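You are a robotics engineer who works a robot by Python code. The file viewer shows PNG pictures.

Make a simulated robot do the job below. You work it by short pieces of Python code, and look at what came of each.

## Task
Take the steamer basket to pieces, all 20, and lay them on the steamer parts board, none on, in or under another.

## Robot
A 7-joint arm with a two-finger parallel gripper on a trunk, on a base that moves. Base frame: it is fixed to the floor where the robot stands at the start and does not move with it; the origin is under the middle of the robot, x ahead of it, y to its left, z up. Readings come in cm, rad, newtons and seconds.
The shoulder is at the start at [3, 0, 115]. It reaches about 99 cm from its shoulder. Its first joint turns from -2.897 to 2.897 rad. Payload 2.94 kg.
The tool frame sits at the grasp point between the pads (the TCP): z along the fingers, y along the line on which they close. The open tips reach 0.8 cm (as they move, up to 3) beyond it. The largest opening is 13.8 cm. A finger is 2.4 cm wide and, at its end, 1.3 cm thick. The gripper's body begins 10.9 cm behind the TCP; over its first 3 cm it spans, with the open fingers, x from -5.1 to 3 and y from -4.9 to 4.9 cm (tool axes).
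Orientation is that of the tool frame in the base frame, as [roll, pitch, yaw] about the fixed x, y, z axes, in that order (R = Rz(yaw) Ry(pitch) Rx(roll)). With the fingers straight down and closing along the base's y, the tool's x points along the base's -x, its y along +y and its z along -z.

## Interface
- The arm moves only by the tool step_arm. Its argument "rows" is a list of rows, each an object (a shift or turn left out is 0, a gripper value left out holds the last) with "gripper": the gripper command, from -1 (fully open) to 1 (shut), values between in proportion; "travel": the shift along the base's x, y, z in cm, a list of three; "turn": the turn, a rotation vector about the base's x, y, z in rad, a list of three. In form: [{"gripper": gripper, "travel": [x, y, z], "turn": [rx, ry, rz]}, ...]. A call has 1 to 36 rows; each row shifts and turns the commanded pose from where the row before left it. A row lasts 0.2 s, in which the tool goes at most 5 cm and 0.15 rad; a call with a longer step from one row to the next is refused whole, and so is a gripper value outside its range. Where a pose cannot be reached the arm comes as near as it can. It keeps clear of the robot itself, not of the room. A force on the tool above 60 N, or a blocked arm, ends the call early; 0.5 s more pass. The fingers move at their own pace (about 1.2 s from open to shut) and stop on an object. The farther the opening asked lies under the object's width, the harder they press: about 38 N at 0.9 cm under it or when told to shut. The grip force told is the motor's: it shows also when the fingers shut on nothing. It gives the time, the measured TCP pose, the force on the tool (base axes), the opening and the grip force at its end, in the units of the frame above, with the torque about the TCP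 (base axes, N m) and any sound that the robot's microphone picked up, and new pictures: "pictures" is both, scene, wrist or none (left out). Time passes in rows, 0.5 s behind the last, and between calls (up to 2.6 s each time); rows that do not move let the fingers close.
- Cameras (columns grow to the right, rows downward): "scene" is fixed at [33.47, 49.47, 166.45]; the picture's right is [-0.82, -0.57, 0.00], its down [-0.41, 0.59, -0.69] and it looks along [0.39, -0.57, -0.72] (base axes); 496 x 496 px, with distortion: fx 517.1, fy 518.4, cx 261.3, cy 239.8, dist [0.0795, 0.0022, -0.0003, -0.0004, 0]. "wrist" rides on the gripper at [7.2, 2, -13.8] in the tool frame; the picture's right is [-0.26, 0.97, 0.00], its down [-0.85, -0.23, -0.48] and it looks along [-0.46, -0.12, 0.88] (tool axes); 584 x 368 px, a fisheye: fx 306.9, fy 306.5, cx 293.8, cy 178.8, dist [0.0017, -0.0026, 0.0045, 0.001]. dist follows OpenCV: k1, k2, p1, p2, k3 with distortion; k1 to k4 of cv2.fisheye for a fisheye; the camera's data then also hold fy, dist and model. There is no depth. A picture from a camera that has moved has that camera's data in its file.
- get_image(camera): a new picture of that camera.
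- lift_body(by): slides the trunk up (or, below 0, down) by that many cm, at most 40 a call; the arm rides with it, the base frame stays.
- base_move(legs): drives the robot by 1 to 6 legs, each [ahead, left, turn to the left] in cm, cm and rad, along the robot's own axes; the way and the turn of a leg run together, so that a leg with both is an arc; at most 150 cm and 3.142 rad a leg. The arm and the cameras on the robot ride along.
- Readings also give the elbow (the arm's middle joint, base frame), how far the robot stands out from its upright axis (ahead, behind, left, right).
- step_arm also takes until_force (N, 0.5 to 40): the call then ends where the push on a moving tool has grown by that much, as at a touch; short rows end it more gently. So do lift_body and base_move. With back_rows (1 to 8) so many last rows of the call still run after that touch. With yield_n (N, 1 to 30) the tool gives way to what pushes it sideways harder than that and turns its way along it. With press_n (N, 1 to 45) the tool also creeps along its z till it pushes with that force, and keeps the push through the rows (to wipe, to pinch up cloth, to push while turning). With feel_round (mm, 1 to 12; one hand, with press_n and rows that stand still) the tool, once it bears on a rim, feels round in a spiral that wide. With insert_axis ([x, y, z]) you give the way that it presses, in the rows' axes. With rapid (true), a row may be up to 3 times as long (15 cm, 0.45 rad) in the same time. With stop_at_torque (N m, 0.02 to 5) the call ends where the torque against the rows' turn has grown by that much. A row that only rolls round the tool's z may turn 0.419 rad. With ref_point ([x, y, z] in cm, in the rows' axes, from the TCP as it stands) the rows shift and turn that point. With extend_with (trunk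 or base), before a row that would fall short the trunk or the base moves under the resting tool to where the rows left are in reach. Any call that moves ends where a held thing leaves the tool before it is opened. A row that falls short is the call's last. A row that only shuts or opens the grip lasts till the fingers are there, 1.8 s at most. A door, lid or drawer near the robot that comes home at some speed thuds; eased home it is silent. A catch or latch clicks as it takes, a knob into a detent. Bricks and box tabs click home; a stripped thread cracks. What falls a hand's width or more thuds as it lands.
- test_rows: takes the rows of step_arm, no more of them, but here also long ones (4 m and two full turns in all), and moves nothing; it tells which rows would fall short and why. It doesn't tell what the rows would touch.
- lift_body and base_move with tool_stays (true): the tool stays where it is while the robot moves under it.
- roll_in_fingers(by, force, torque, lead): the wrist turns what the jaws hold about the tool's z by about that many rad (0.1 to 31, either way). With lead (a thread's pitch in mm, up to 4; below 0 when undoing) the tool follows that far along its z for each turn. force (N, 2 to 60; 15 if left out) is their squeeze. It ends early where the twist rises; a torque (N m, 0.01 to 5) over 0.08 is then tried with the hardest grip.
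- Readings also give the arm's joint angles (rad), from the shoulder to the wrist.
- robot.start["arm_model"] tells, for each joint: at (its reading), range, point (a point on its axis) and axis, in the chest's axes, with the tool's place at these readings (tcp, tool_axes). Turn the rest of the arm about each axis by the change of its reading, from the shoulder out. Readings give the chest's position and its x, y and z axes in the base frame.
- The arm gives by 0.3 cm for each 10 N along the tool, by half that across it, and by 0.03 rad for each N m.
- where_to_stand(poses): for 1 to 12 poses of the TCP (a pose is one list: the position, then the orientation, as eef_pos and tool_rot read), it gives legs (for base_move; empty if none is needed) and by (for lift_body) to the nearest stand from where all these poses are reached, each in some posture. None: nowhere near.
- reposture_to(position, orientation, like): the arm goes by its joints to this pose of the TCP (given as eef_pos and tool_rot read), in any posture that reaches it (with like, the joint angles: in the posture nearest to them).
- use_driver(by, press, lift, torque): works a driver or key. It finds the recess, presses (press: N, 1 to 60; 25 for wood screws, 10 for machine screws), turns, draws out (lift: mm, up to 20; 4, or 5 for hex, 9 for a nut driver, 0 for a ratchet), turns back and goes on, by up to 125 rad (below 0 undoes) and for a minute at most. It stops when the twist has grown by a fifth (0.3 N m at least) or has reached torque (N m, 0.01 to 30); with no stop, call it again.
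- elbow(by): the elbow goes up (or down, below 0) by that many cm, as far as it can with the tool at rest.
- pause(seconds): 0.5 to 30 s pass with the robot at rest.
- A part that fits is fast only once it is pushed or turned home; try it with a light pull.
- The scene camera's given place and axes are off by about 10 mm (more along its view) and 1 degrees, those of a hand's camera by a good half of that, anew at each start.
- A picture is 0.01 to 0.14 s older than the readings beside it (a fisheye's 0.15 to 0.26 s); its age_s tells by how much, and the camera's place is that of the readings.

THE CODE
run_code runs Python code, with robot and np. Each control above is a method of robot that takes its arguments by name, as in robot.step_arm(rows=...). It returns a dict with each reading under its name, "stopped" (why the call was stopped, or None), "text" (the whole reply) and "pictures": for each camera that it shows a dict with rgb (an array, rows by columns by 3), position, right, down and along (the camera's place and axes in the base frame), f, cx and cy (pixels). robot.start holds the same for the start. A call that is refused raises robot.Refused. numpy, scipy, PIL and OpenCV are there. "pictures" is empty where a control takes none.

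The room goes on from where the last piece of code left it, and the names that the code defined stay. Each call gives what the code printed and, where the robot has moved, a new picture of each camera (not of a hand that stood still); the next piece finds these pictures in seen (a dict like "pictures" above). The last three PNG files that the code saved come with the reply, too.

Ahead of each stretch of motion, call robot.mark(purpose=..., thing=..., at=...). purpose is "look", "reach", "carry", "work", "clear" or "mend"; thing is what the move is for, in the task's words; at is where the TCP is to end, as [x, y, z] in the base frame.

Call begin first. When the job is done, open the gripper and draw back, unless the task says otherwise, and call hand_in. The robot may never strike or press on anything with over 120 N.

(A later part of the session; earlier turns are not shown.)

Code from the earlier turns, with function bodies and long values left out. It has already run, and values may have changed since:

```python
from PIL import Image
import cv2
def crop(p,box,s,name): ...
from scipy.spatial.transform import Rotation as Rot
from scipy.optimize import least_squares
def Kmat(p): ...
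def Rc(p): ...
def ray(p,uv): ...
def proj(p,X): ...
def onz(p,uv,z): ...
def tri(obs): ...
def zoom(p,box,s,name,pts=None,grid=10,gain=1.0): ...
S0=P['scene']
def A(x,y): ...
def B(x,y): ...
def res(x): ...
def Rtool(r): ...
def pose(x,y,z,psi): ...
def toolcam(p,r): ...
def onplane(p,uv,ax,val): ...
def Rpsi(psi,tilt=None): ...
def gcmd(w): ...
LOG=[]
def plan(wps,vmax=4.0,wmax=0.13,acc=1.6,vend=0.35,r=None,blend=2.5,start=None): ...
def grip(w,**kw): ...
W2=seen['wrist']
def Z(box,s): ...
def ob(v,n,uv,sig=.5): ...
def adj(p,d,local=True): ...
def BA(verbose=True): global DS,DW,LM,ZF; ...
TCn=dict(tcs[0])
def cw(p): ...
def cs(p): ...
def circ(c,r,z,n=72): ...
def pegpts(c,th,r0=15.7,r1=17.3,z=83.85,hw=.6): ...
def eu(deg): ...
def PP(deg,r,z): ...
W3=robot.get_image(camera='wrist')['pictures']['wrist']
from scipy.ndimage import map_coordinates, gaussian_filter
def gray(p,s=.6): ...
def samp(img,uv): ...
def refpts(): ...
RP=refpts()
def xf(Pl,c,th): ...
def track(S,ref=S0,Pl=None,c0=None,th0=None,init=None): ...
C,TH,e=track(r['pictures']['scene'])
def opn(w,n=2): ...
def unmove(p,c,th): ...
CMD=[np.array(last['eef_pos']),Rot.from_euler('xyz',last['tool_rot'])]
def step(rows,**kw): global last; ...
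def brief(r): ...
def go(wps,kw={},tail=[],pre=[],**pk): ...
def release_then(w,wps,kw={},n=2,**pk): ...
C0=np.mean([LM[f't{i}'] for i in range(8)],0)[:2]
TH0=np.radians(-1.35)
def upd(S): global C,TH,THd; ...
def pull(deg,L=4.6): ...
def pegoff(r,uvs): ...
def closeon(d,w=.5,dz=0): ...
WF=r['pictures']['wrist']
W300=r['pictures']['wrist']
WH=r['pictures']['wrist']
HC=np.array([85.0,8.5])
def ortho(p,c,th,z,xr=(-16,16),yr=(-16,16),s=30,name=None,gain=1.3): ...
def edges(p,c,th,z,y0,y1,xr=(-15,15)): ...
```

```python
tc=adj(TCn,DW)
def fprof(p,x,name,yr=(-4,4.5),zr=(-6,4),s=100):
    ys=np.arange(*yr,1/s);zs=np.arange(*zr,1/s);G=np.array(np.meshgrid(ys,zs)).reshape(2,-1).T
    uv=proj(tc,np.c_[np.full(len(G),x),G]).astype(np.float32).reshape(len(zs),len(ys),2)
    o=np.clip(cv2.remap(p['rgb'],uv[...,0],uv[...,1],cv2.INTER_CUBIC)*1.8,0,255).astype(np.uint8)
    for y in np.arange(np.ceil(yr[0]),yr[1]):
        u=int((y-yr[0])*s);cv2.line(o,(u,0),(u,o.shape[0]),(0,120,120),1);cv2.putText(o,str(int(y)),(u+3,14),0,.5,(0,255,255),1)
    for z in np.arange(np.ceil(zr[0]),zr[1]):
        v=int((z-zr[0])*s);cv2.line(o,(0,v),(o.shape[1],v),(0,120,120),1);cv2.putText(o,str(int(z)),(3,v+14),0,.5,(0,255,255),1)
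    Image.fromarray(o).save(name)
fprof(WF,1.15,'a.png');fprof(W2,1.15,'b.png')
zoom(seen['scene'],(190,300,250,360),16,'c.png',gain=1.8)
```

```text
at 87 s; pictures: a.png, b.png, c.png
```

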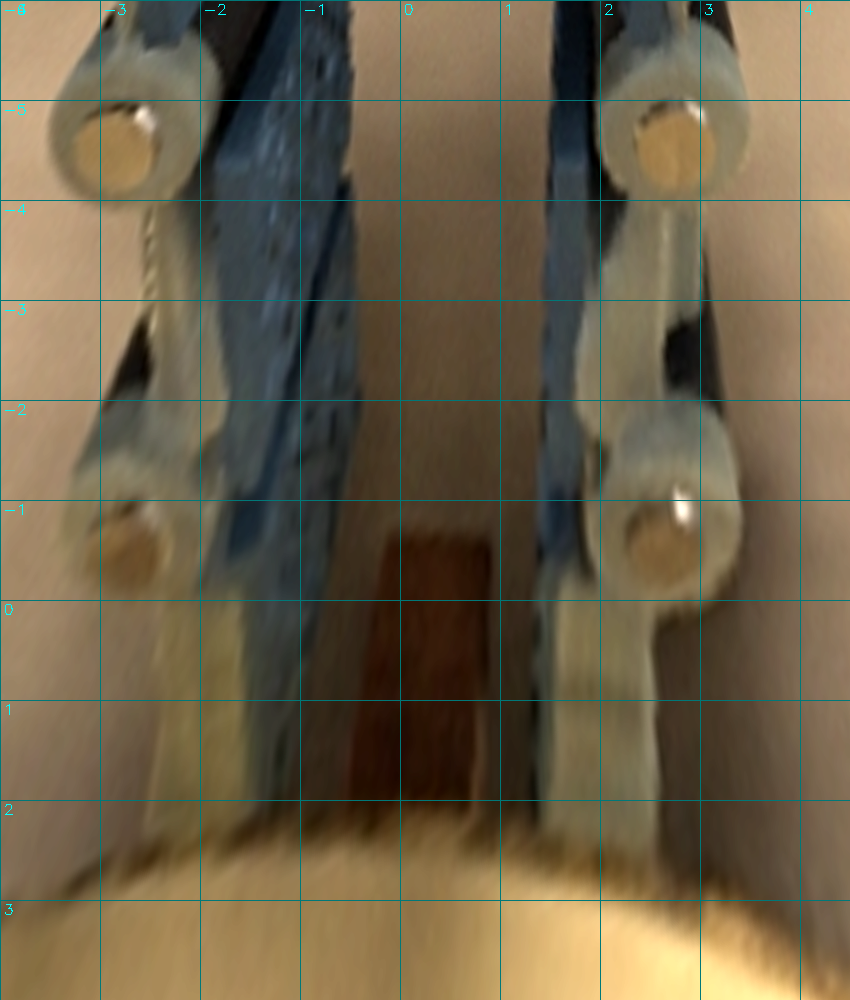

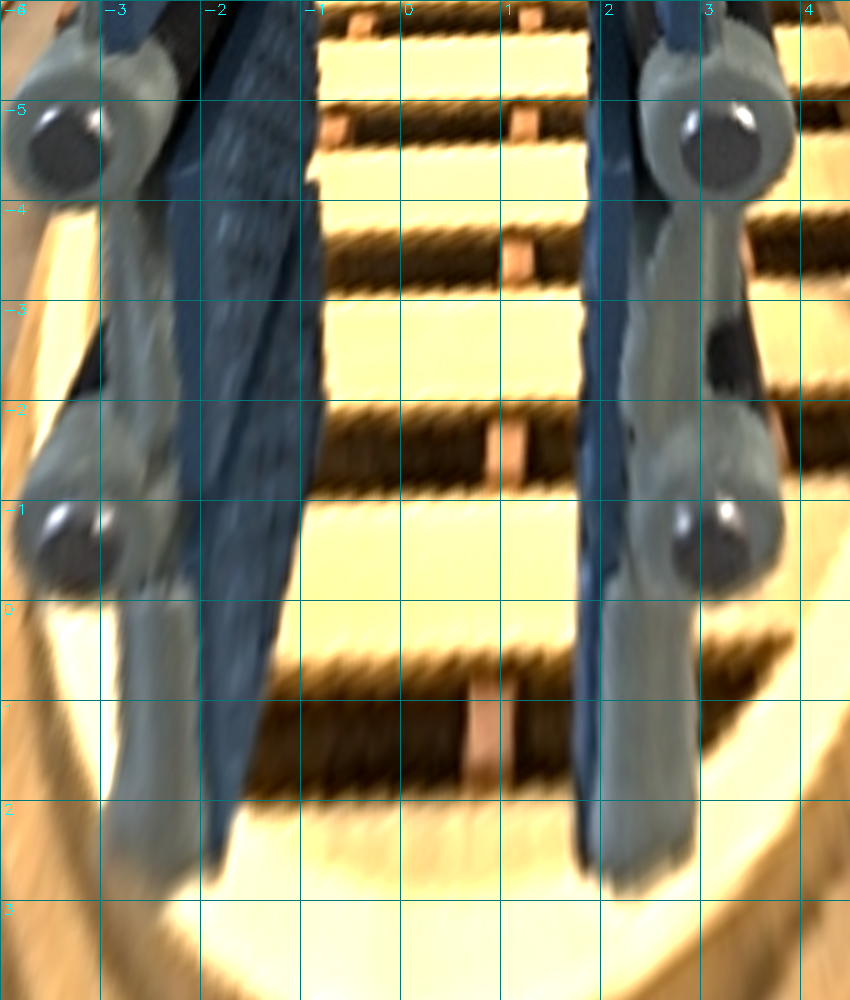

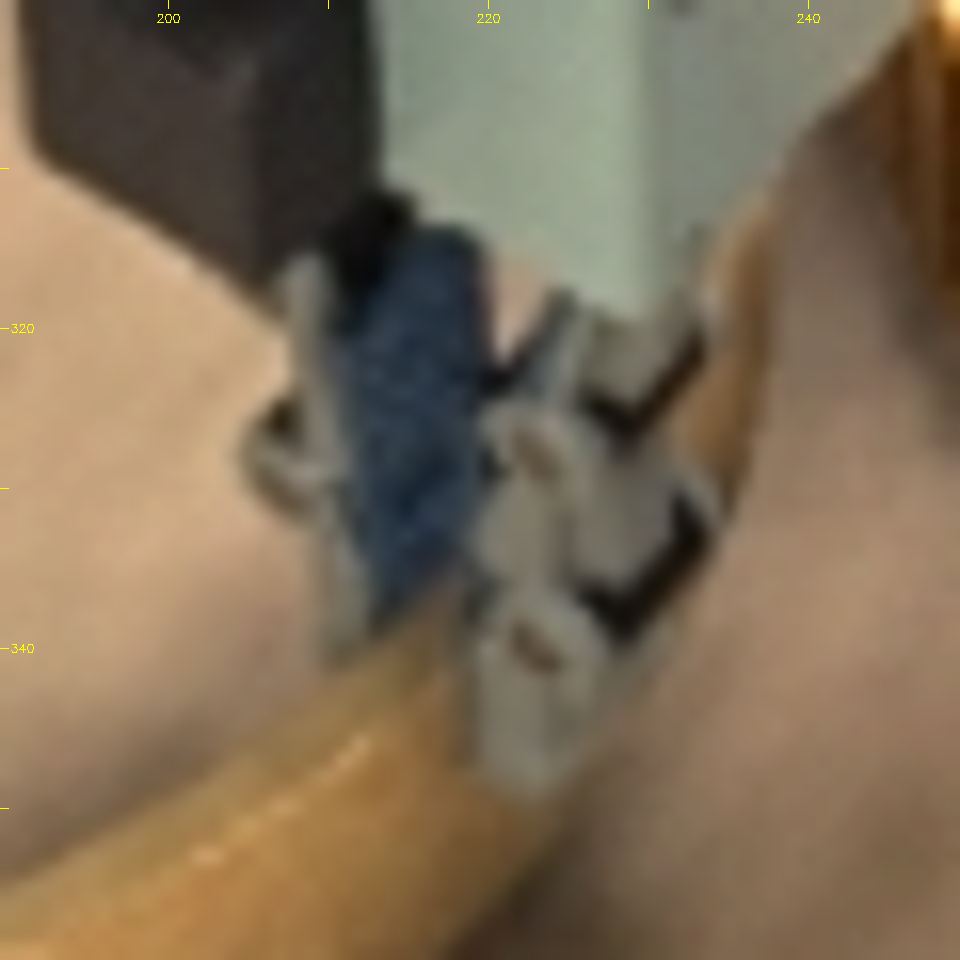

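```python
RPs=RP.copy()
g=np.mgrid[-11:11:.25,-11:11:.25].reshape(2,-1).T;g=g[np.hypot(*g.T)<10]
SREF=seen['scene']
c,th,e=track(SREF,Pl=np.c_[g,np.full(len(g),81.6)]);print(c,np.degrees(th),e);C,TH=c,th;THd=np.degrees(TH)
CREF,THREF=C.copy(),TH
ZS=81.8;EXT=2.9
def slatpose(i,sg,al,sc,d,y=-2.1,xi=None,zs=None):
    al=np.radians(al);ex,ey=eu(0),eu(90)
    x=3.0*(i-5) if xi is None else xi
    edge=np.r_[C,ZS if zs is None else zs]+ex*(x+sg*.9)+ey*y
    u=sg*np.cos(al)*ex+[0,0,-np.sin(al)];v=-sg*np.sin(al)*ex+[0,0,-np.cos(al)]
    return edge+u*sc+v*(d-EXT),Rpsi(90+THd,ey*sg*al),u,v
p1,R1,u,v=slatpose(2,-1,18,-.3-1.15,-1.0);print(p1)
pg=slatpose(2,-1,18,-.9,.9)[0]
robot.mark(purpose='clear',thing='inner hoop',at=list(CMD[0]+[0,0,6]))
p=CMD[0].copy()
rows,_=plan([(p+[0,0,6],None,2.4),(np.r_[p1[:2]+[2,2],92.5],R1,2.4),(p1+[0.3,0,3],),(p1,)],start=CMD);print(robot.test_rows(rows=rows)['text'])
print(onplane(cs(S0),[(222,56),(262,34),(222,20)],0,101.5),onplane(cs(S0),[(124,72),(35,125)],0,99))
```

```text
[ 63.17 -14.24] -1.755595613900784 2.154345691059568
[ 53.39 -16.04  85.96]
every row is in reach
[[101.5  -35.21 112.67]
 [101.5  -50.74 111.6 ]
 [101.5  -35.96 120.08]] [[ 99.    -5.53 122.76]
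 [ 99.    13.   122.38]]
at 87 s; pictures: scene, wrist
```

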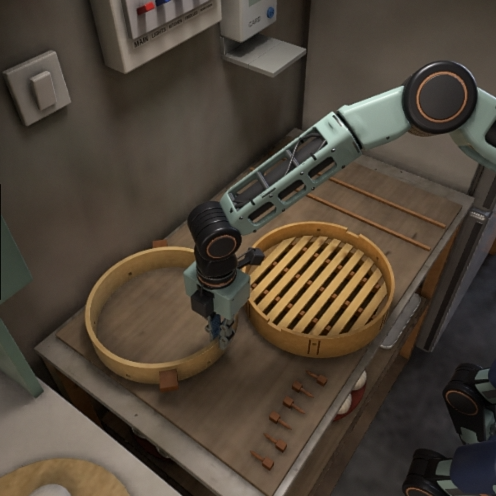

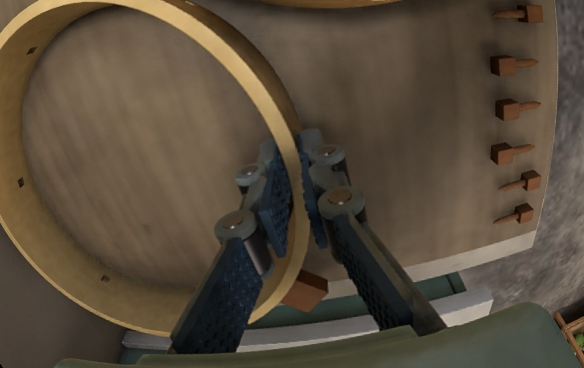

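```python
print(onz(cs(S0),[(274,76),(306,51)],112))
r=release_then(2.4,[(p+[0,0,6],None,2.4)],n=3) if False else None
robot.mark(purpose='reach',thing='second slat',at=list(pg))
r=release_then(2.4,[(p+[0,0,6.5],None,2.4),(np.r_[p1[:2]+[1.5,2],92.5],R1,2.4),(p1+[0.3,0,3],),(p1,)],n=3,vend=.15,kw=dict(pictures='both'))
def slatlines(zs=None,ys=np.arange(-8,8.1,.5),idx=range(1,10),C_=None):
    return xf(np.array([[3.*(i-5)+s*.9,y,ZS if zs is None else zs] for i in idx for s in(-1,1) for y in ys]),C,TH)
WS=robot.get_image(camera='wrist')['pictures']['wrist'];rS=r
zoom(cw(WS),(190,50,400,230),6,'a.png',pts=slatlines(),gain=1.3)
```

```text
[[ 88.1  -35.5  112.  ]
 [ 88.16 -48.61 112.  ]]
t 90.6 pos [53.44, -15.98, 86.24] rot [-14.1 -13.6  87.2] F [-0.1, -0.4, -0.1] T [0.03, -0.02, 0.01] w 2.41 gf 0.0 stop None
    off [0.05 0.06 0.28]
at 91 s; pictures: scene, wrist, a.png
```

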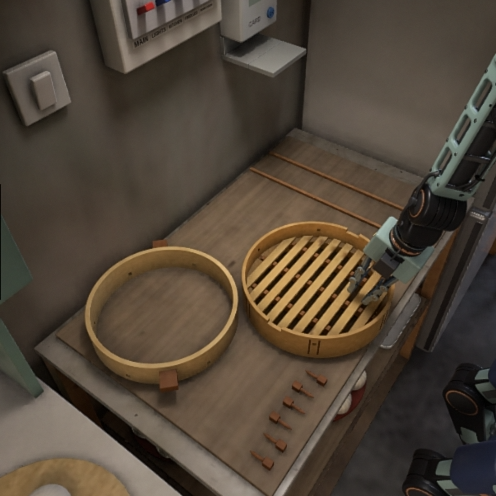

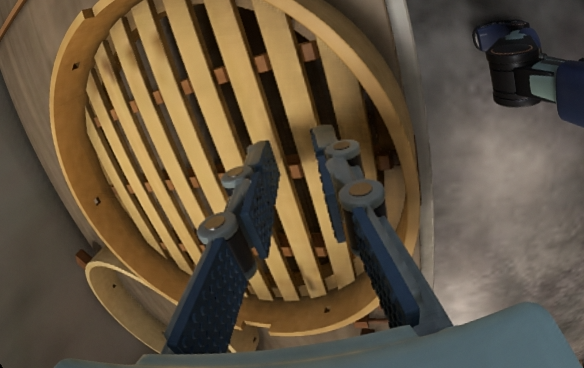

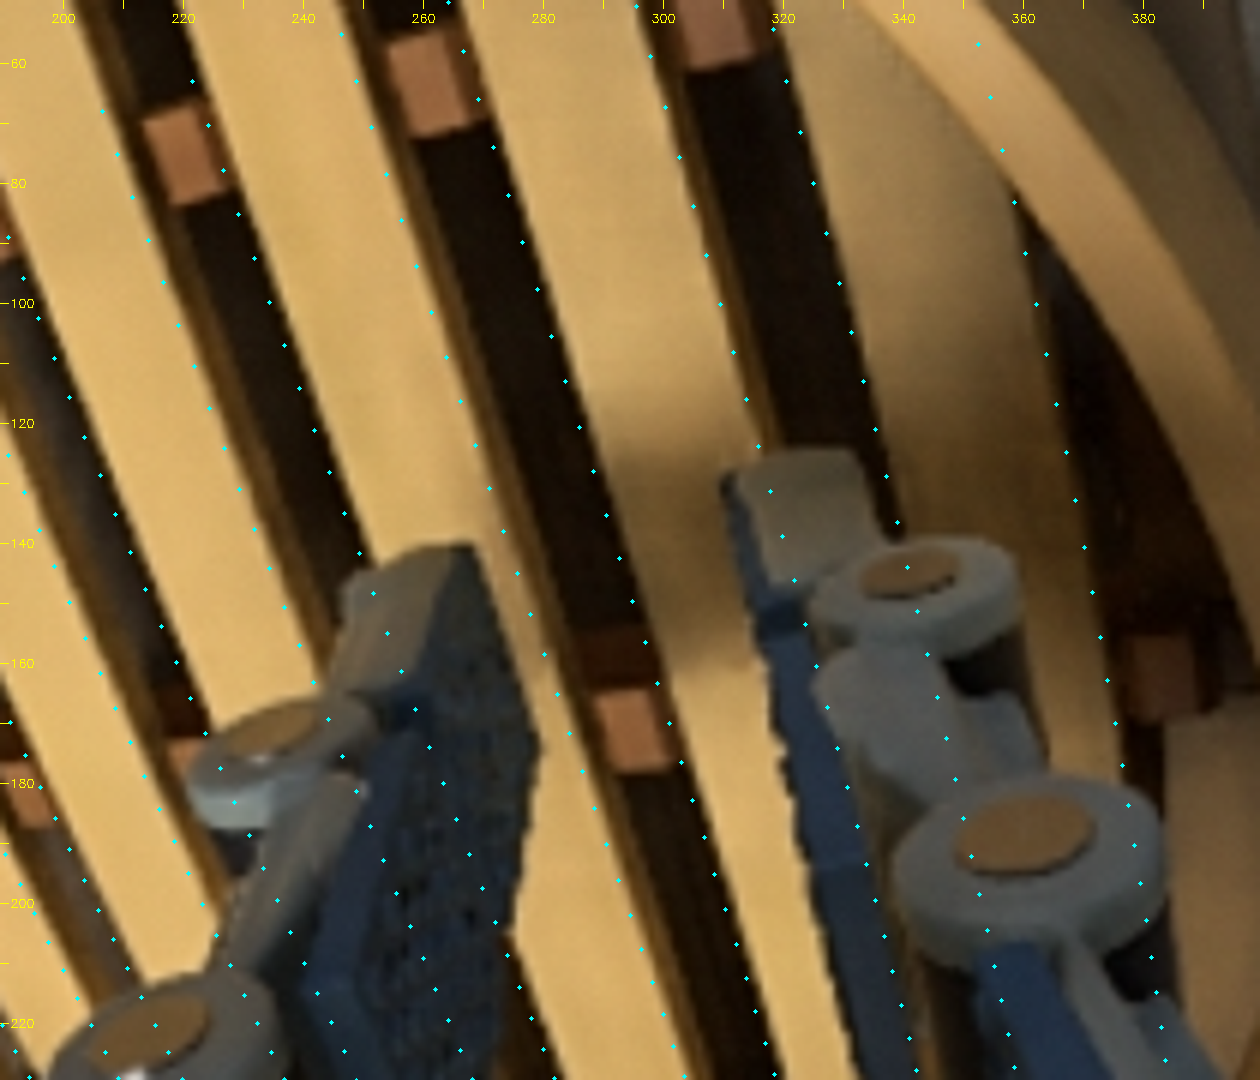

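```python
def toolview(p):
    q=adj(TCn,DW);q['rgb']=p['rgb'];return q
def fingermask(p,w):
    tc=adj(TCn,DW);m=np.zeros(p['rgb'].shape[:2],np.uint8)
    for s in(-1,1):
        Pp=np.array([[x,s*(w/2+y),z] for x in(-1.6,1.6) for y,z in((-.1,3.05),(1.45,3.05),(2.3,-1),(2.4,-5),(-.1,-5),(2.5,-11),(0,-11))])
        cv2.fillConvexPoly(m,cv2.convexHull(proj(tc,Pp).astype(np.int32)),1)
    m[305:]=1;return cv2.dilate(m,np.ones((5,5),np.uint8))
def slatedges(p,r,idx,ys=np.arange(-6.4,10,.25),zs=None,rng=.55):
    """measured top-edge pixels per slat and side"""
    cam=cw(p);g=gaussian_filter(np.log(p['rgb'][...,1].astype(float)+25),.5);m=fingermask(p,r['width']);out=[]
    zs=ZS if zs is None else zs
    for i in idx:
        for s in(-1,1):
            for y in ys:
                if min(abs(y),abs(abs(y)-7.5))<1.2 or np.hypot(3*(i-5)+s*.9,y)>12.3: continue
                o=np.arange(-rng,rng+.001,.02);Pw=xf(np.c_[3.*(i-5)+s*(.9+o),np.full(len(o),y),np.full(len(o),zs)],C,TH);uv=proj(cam,Pw)
                if uv[:,0].min()<2 or uv[:,0].max()>581 or uv[:,1].min()<2 or uv[:,1].max()>365 or m[uv[:,1].astype(int),uv[:,0].astype(int)].any():continue
                v=samp(p['rgb'][...,1].astype(float),uv);v=gaussian_filter(v,1.5);d=-np.gradient(v);k=np.argmax(d)
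                if d[k]<1 or k<2 or k>len(o)-3:continue
                out.append((i,s,y,uv[k],o[k]*s))
    return out
def fitslats(p,r,idx):
    E=slatedges(p,r,idx);cam=cw(p);uv=np.array([e[3] for e in E]);nom=np.array([3.*(e[0]-5)+e[1]*.9 for e in E]);sd=np.array([e[1] for e in E])
    def f(x):
        X=onz(cam,uv,x[1]);a=TH+x[2];return (X[:,:2]-C)@[np.cos(a),np.sin(a)]-nom-x[0]-sd*x[3]
    s=least_squares(f,[0,ZS,0,0],loss='cauchy',f_scale=.05);res=f(s.x)
    print('dx %.3f z %.3f dth %.2f halfwidth %.3f'%(s.x[0],s.x[1],np.degrees(s.x[2]),.9+s.x[3]),len(E))
    for i in idx: print(i,[np.round(np.median([q for q,e in zip(res,E) if e[0]==i and e[1]==k] or [np.nan]),2) for k in(-1,1)],end='; ')
    print();return s.x
x=fitslats(WS,rS,range(1,10))
def camtcp(p):
    R=Rc(p).T@Rc(TCn);return p['position']-R@TCn['position'],R
print(camtcp(WS)[0],rS['eef_pos'],CMD[0],p1,np.degrees((Rot.from_matrix(camtcp(WS)[1])*R1.inv()).as_rotvec()))
print(np.array([toolcam(q['pictures']['wrist'],q)['position'] for q in LOG if 'wrist' in q['pictures']]).mean(0),TCn['position'])
for q in LOG[-8:]: print(q['chest position'],q['trunk travel left (down, up)'])
```

```text
dx -0.042 z 81.683 dth 0.01 halfwidth 0.884 383
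1 [np.float64(nan), np.float64(0.02)]; 2 [np.float64(0.07), np.float64(-0.0)]; 3 [np.float64(0.02), np.float64(-0.02)]; 4 [np.float64(0.02), np.float64(-0.02)]; 5 [np.float64(-0.0), np.float64(-0.01)]; 6 [np.float64(-0.02), np.float64(0.0)]; 7 [np.float64(-0.0), np.float64(0.0)]; 8 [np.float64(0.0), np.float64(0.04)]; 9 [np.float64(-0.02), np.float64(nan)]; 
[ 53.5  -16.03  86.08] [53.44, -15.98, 86.24] [ 53.41 -16.02  86.07] [ 53.39 -16.04  85.96] [-0.04  0.16 -0.1 ]
[  7.21   1.97 -13.87] [  7.18   1.98 -13.9 ]
[14.19, -21.54, 115.06] [-37.0, 8.3]
[14.19, -21.53, 115.06] [-37.0, 8.3]
[14.21, -21.52, 115.06] [-37.0, 8.3]
[14.21, -21.53, 115.05] [-37.0, 8.3]
[14.23, -21.53, 115.05] [-37.0, 8.3]
[14.16, -21.55, 114.82] [-37.0, 8.3]
[14.14, -21.55, 114.82] [-36.8, 8.5]
[14.11, -21.56, 114.83] [-36.8, 8.5]
at 91 s; pictures: none, as the robot has not moved
```

```python
ZS=81.68;DX=-.03
cur=camtcp(WS)[0]
tgt,R1,u,v=slatpose(2,-1,18,-.3-1.15,-.45,xi=-9+DX)
d0=tgt-cur;print(d0)
rows=[{'travel':list(d0/3)}]*3+[{'travel':list(v*.08)}]*10
r=step(rows,until_force=2.5,pictures='both')
Wt=robot.get_image(camera='wrist')['pictures']['wrist']
e0=slatpose(2,-1,18,0,0,xi=-9+DX)[0]
for q in(camtcp(Wt)[0],np.array(r['eef_pos'])): print('s_c %.2f d %.2f'%((q-e0)@u,(q-e0)@v))
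x=fitslats(Wt,r,range(1,10))
zoom(cw(Wt),(220,80,380,220),8,'a.png',gain=1.5)
```

```text
[ 0.03 -0.01 -0.76]
t 92.7 pos [53.43, -16.1, 85.1] rot [-14.1 -13.6  87.3] F [-0.3, -0.1, 0.1] T [-0.02, 0.01, -0.02] w 2.41 gf 0.1 stop stopped in row 8: the force on the tool changed by as much as was asked; the commanded pose now lies on the row's line, as far along as the tool got
    off [-0.25 -0.06  0.55]
s_c -1.45 d -0.22
s_c -1.29 d -0.28
dx 0.110 z 81.813 dth 0.20 halfwidth 0.889 383
1 [np.float64(nan), np.float64(-0.02)]; 2 [np.float64(0.18), np.float64(0.11)]; 3 [np.float64(-0.0), np.float64(-0.03)]; 4 [np.float64(0.01), np.float64(-0.02)]; 5 [np.float64(-0.01), np.float64(-0.02)]; 6 [np.float64(0.0), np.float64(-0.01)]; 7 [np.float64(-0.01), np.float64(0.01)]; 8 [np.float64(0.01), np.float64(0.02)]; 9 [np.float64(-0.02), np.float64(nan)];
at 93 s; pictures: scene, wrist, a.png
```

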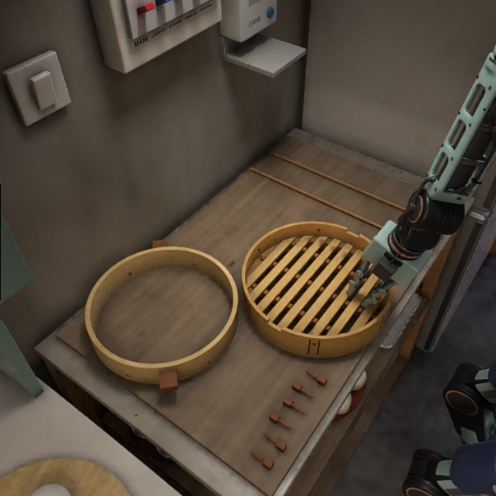

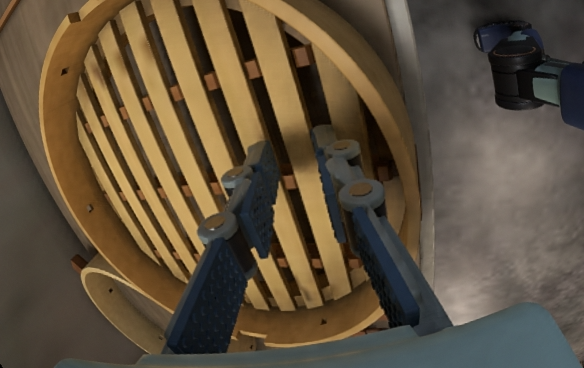

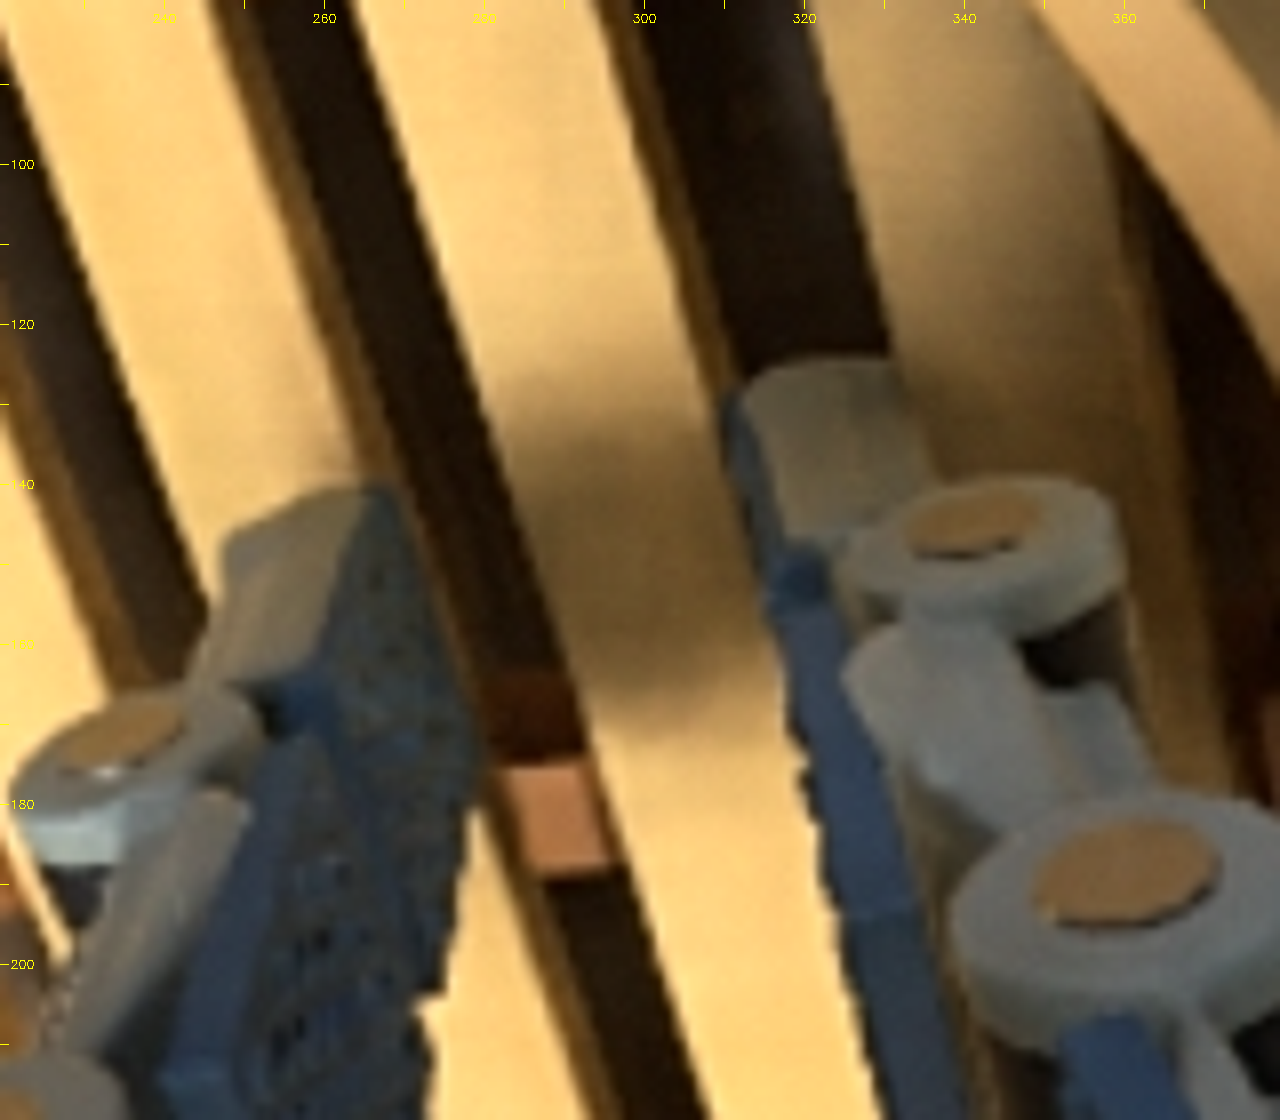

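```python
EXT=3.03
rows=[{'travel':list(u*.14)}]*2+[{'travel':list(v*.12)}]*9
r=step(rows,until_force=4.5,pictures='both')
def relpose(r,i,sg,al,idx=range(1,10),W=None):
    W=W or robot.get_image(camera='wrist')['pictures']['wrist']
    x=fitslats(W,r,idx);e0,_,u,v=slatpose(i,sg,al,0,0,xi=3*(i-5)+x[0],zs=x[1]);q=camtcp(W)[0]
    print('s_c %.2f d %.2f y %.2f'%((q-e0)@u,(q-e0)@v,(q-e0)@eu(90)));return W
Wt=relpose(r,2,-1,18)
zoom(cw(Wt),(220,80,380,220),8,'a.png',gain=1.5)
zoom(r['pictures']['scene'],(335,260,405,330),14,'b.png',gain=1.5)
```

```text
t 94.9 pos [53.36, -16.02, 84.62] rot [-14.  -13.7  87.3] F [0.4, 0.8, 0.1] T [0.03, 0.01, -0.01] w 2.37 gf 0.0 stop stopped in row 9: the force on the tool changed by as much as was asked; the commanded pose now lies on the row's line, as far along as the tool got
    off [-0.14  0.08  0.63]
dx 0.095 z 81.811 dth 0.12 halfwidth 0.892 372
1 [np.float64(nan), np.float64(-0.2)]; 2 [np.float64(0.12), np.float64(0.02)]; 3 [np.float64(0.01), np.float64(-0.02)]; 4 [np.float64(0.02), np.float64(-0.01)]; 5 [np.float64(-0.01), np.float64(-0.01)]; 6 [np.float64(-0.01), np.float64(-0.0)]; 7 [np.float64(-0.01), np.float64(0.01)]; 8 [np.float64(-0.01), np.float64(0.02)]; 9 [np.float64(-0.01), np.float64(nan)]; 
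s_c -1.04 d 0.44 y -0.11
at 95 s; pictures: scene, wrist, a.png, b.png
```

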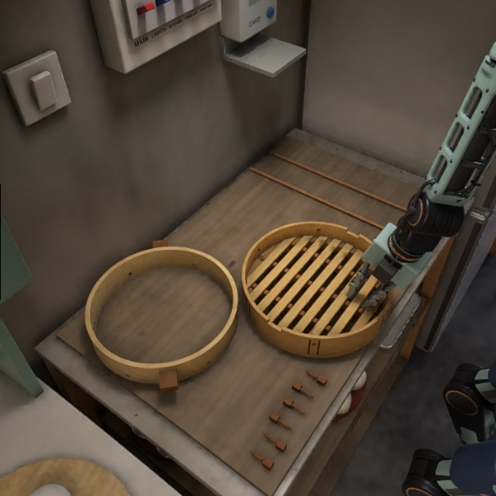

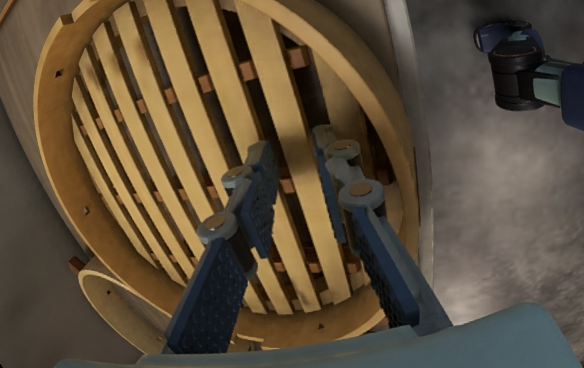

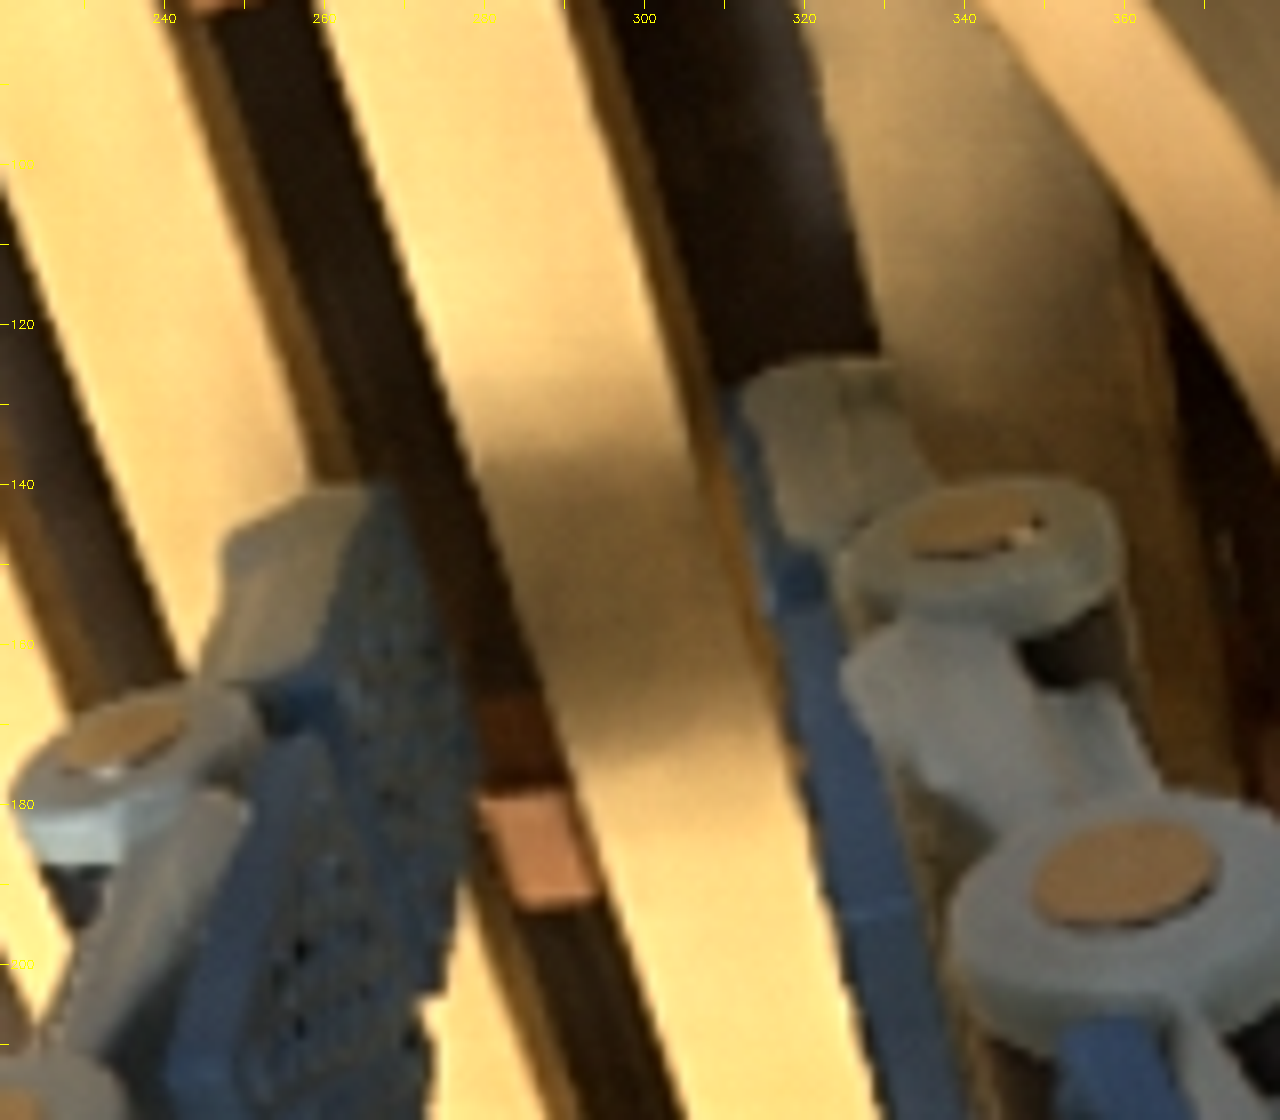

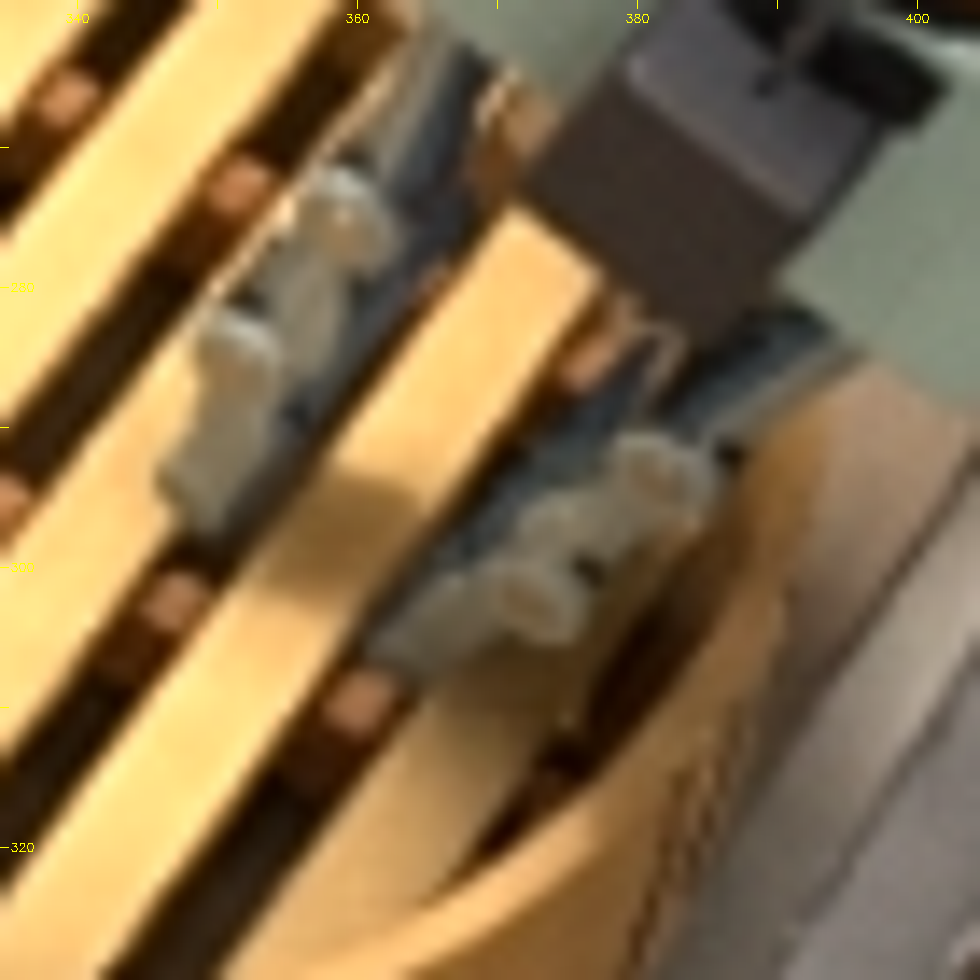

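```python
ex=eu(0)
rows=[{'travel':list(ex*.1)}]*2+[{}]+[{'travel':list(-ex*.08+v*.05)}]+[{'travel':list(v*.1)}]*7
r=step(rows,until_force=5,pictures='both')
Wt=relpose(r,2,-1,18)
zoom(cw(Wt),(220,80,380,220),8,'a.png',gain=1.5)
zoom(r['pictures']['scene'],(335,260,405,330),14,'b.png',gain=1.5)
```

```text
t 96.9 pos [53.39, -16.12, 84.62] rot [-14.  -13.7  87.3] F [0.1, -0.4, 1.1] T [0.02, 0.04, -0.03] w 2.42 gf 0.1 stop stopped in row 7: the force on the tool changed by as much as was asked; the commanded pose now lies on the row's line, as far along as the tool got
    off [-0.32 -0.09  0.71]
dx 0.024 z 81.841 dth 0.04 halfwidth 0.891 375
1 [np.float64(nan), np.float64(-0.17)]; 2 [np.float64(0.21), np.float64(0.13)]; 3 [np.float64(0.01), np.float64(-0.02)]; 4 [np.float64(0.01), np.float64(-0.01)]; 5 [np.float64(-0.0), np.float64(-0.02)]; 6 [np.float64(-0.02), np.float64(-0.0)]; 7 [np.float64(-0.01), np.float64(0.01)]; 8 [np.float64(-0.0), np.float64(0.02)]; 9 [np.float64(-0.02), np.float64(nan)]; 
s_c -1.15 d 0.51 y -0.02
at 97 s; pictures: scene, wrist, a.png, b.png
```

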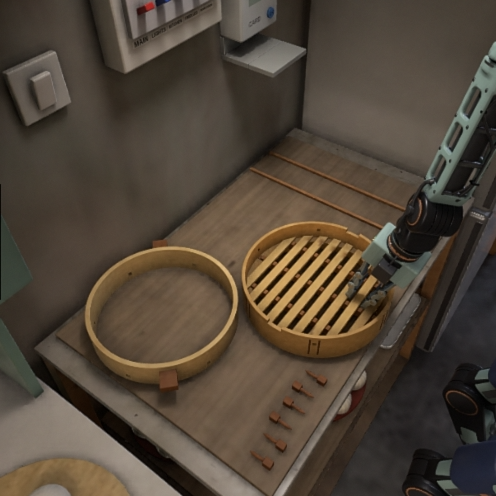

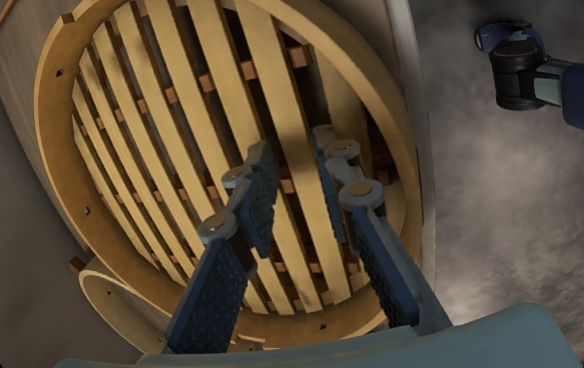

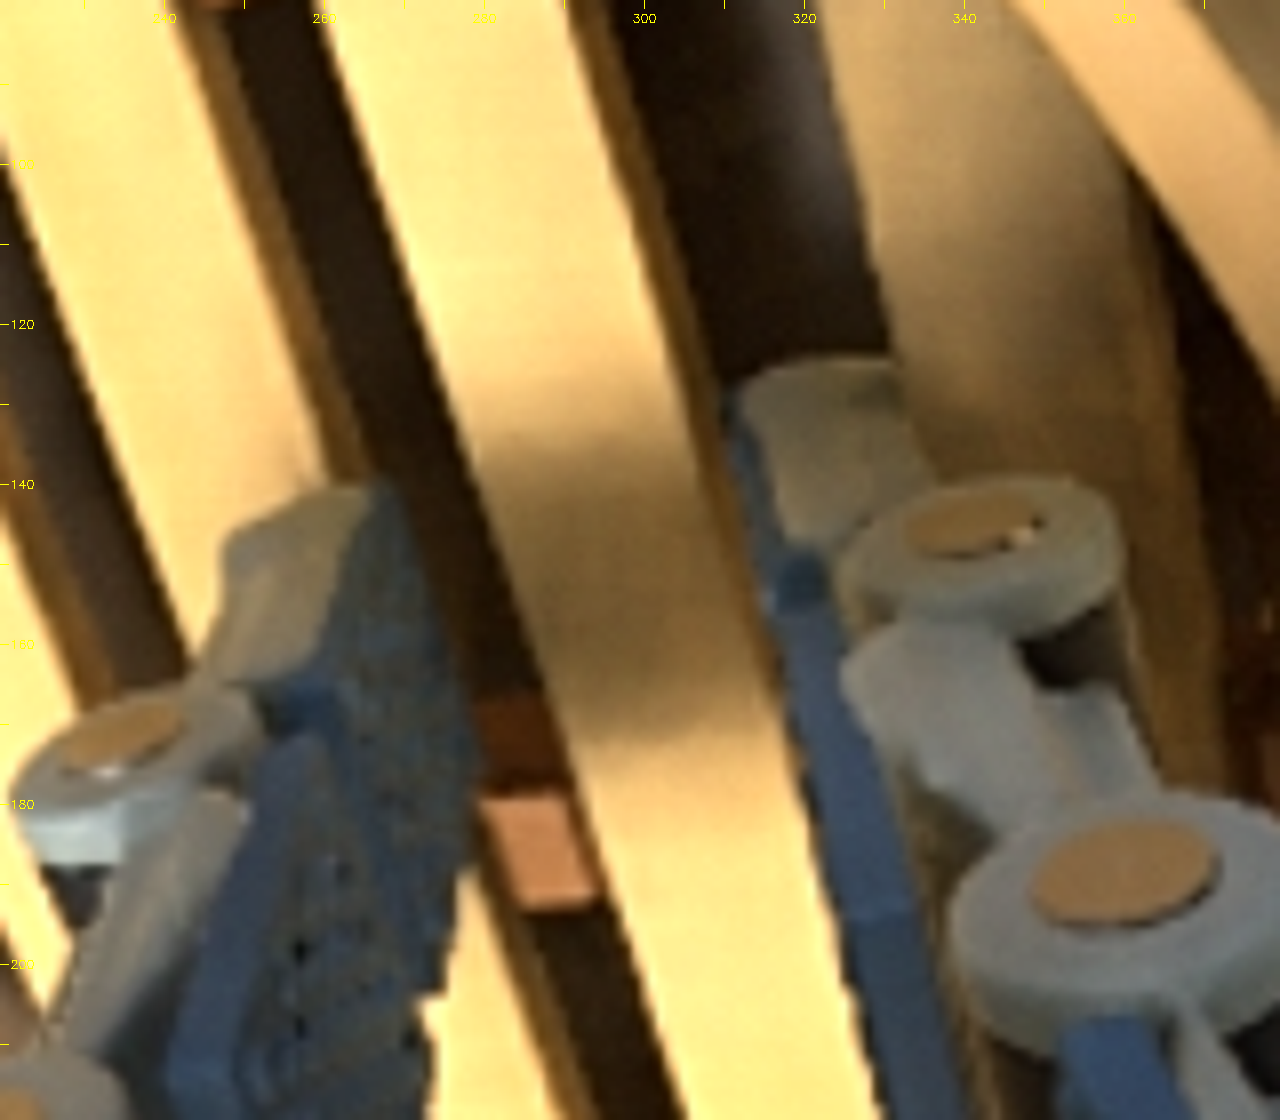

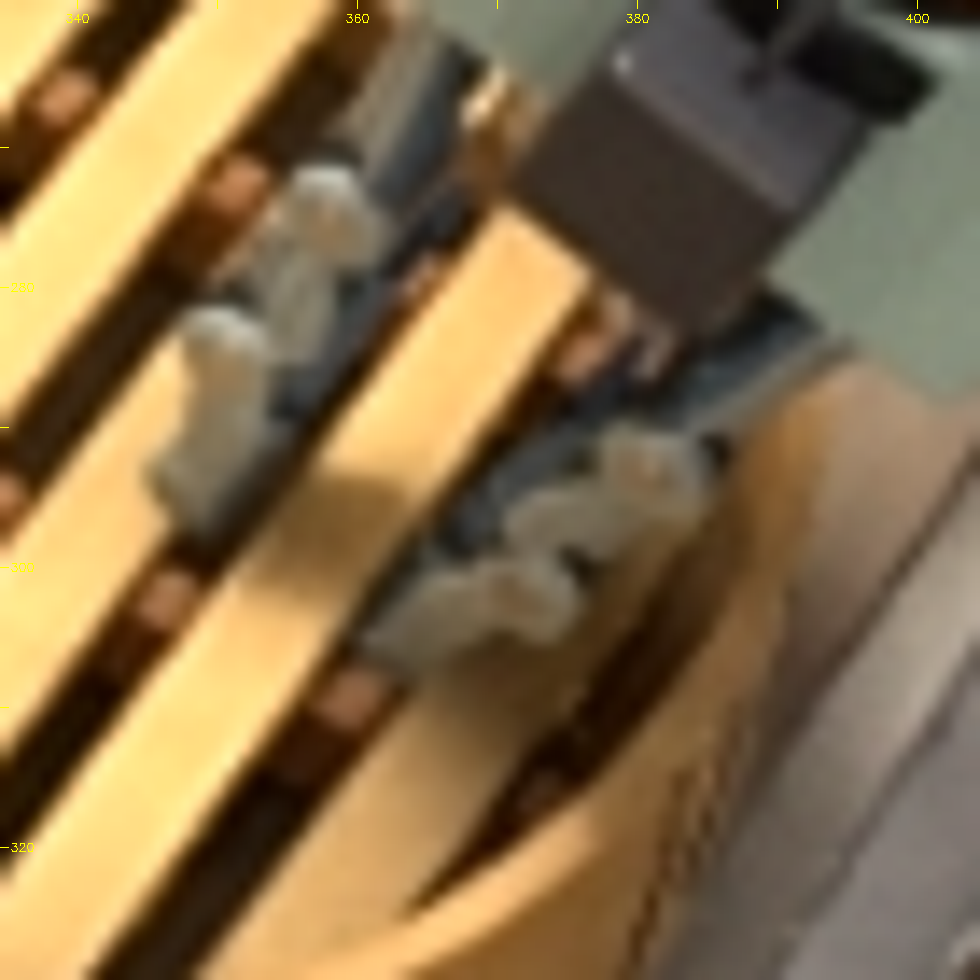

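```python
r=step([{}]*5,press_n=7,pictures='both')
Wt=relpose(r,2,-1,18)
F=np.array(r['contact_force']);T=np.array(r['ft_torque']);R=Rtool(r);print('tool F',R.T@F,'T',R.T@T)
zoom(cw(Wt),(220,80,380,220),8,'a.png',gain=1.5)
```

```text
t 98.3 pos [53.4, -16.12, 84.59] rot [-13.9 -13.4  87.4] F [-2.1, 0.0, 5.8] T [0.07, 0.11, -0.06] w 2.33 gf 0.1 stop None
    ['mean force: [-1.43, 0.02, 5.62]']
    off [ 0.01  0.   -0.03]
dx 0.133 z 81.756 dth 0.13 halfwidth 0.890 375
1 [np.float64(nan), np.float64(-0.22)]; 2 [np.float64(0.19), np.float64(0.12)]; 3 [np.float64(0.01), np.float64(-0.02)]; 4 [np.float64(0.01), np.float64(-0.01)]; 5 [np.float64(0.0), np.float64(-0.01)]; 6 [np.float64(-0.01), np.float64(-0.0)]; 7 [np.float64(-0.01), np.float64(0.02)]; 8 [np.float64(0.0), np.float64(0.01)]; 9 [np.float64(-0.02), np.float64(nan)]; 
s_c -1.13 d 0.47 y 0.05
tool F [ 0.07  0.26 -6.16] T [-0.11 -0.05  0.08]
at 98 s; pictures: scene, wrist, a.png
```

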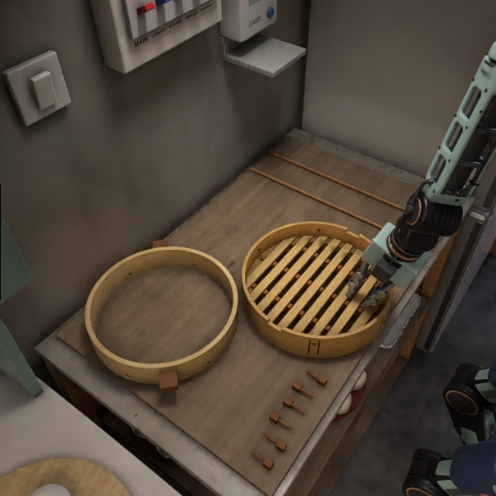

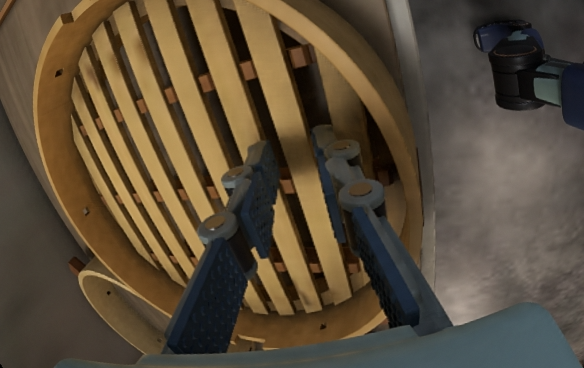

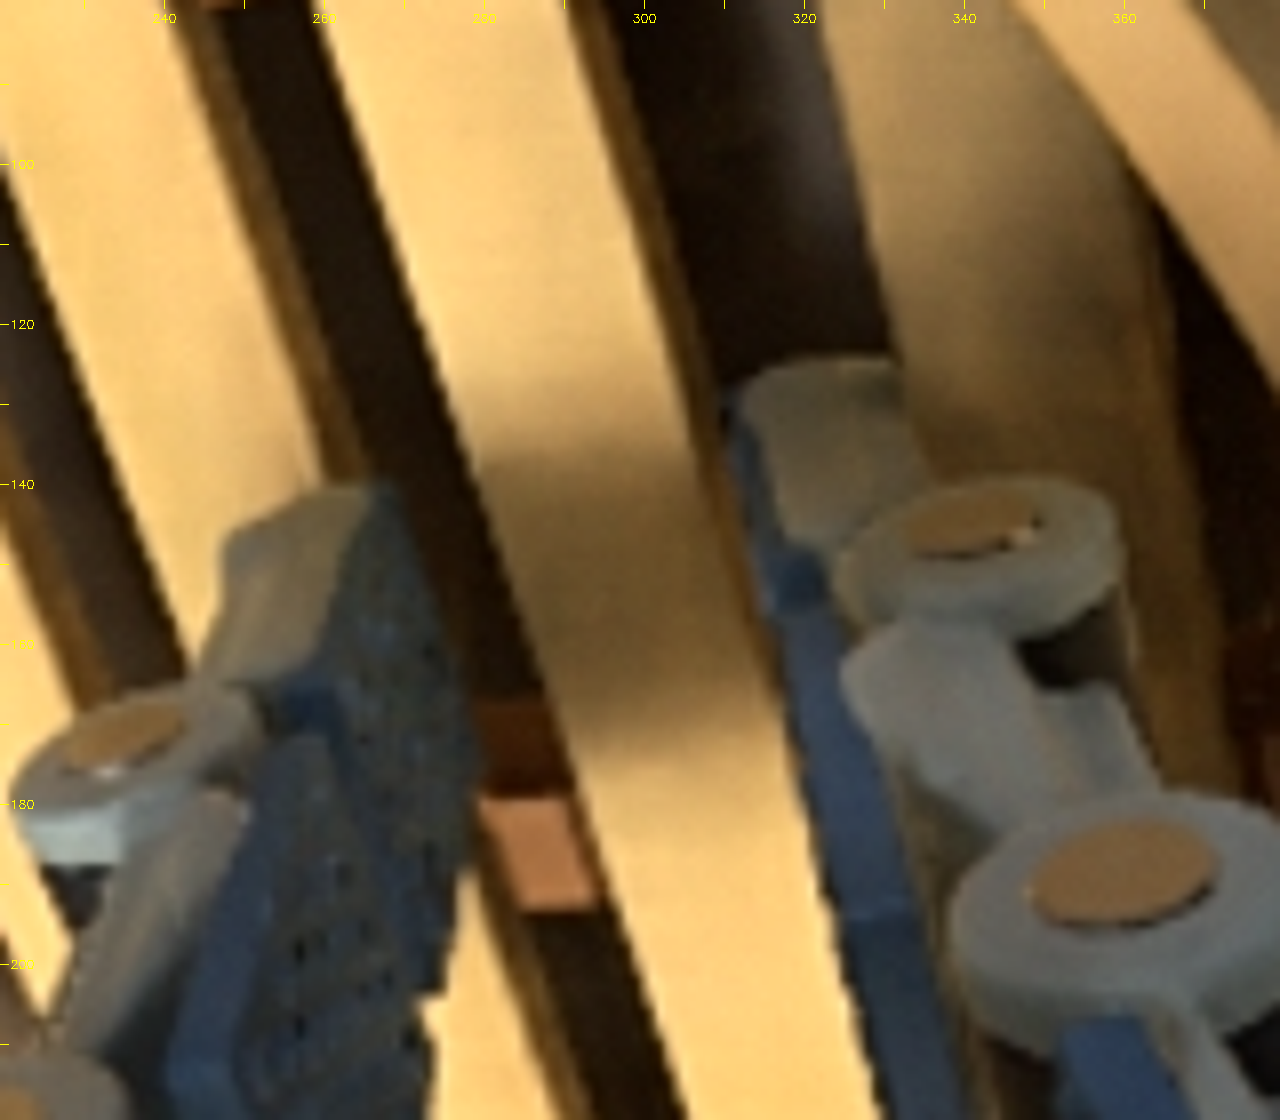

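```python
ey=eu(90)
ref=u*1.8+v*2.4
rows=[{'turn':list(ey*np.radians(1.))}]*3+[{}]*5
r=step(rows,press_n=4,ref_point=list(ref),pictures='both')
Wt=relpose(r,2,-1,15)
F=np.array(r['contact_force']);T=np.array(r['ft_torque']);R=Rtool(r);print('tool F',R.T@F,'T',R.T@T, 'lean',np.degrees(np.arccos(-R[2,2])))
zoom(cw(Wt),(220,80,380,220),8,'a.png',gain=1.5)
zoom(r['pictures']['scene'],(335,260,405,330),14,'b.png',gain=1.5)
```

```text
t 100.1 pos [53.84, -15.91, 84.44] rot [-11.5 -11.3  87.7] F [-0.9, -1.3, 2.3] T [0.0, 0.0, 0.01] w 2.4 gf 0.2 stop None
    ['mean force: [-1.38, -0.81, 2.88]']
    off [ 0.44  0.21 -0.15]
dx 0.242 z 81.739 dth 0.11 halfwidth 0.889 372
1 [np.float64(nan), np.float64(-0.22)]; 2 [np.float64(0.19), np.float64(0.11)]; 3 [np.float64(0.01), np.float64(-0.01)]; 4 [np.float64(0.0), np.float64(-0.02)]; 5 [np.float64(-0.0), np.float64(-0.01)]; 6 [np.float64(-0.02), np.float64(-0.01)]; 7 [np.float64(-0.01), np.float64(0.01)]; 8 [np.float64(0.01), np.float64(0.03)]; 9 [np.float64(-0.01), np.float64(nan)]; 
s_c -1.11 d 0.57 y 0.01
tool F [ 1.33  0.25 -2.44] T [-0.   -0.   -0.01] lean 14.587194627980546
at 100 s; pictures: scene, wrist, a.png, b.png
```

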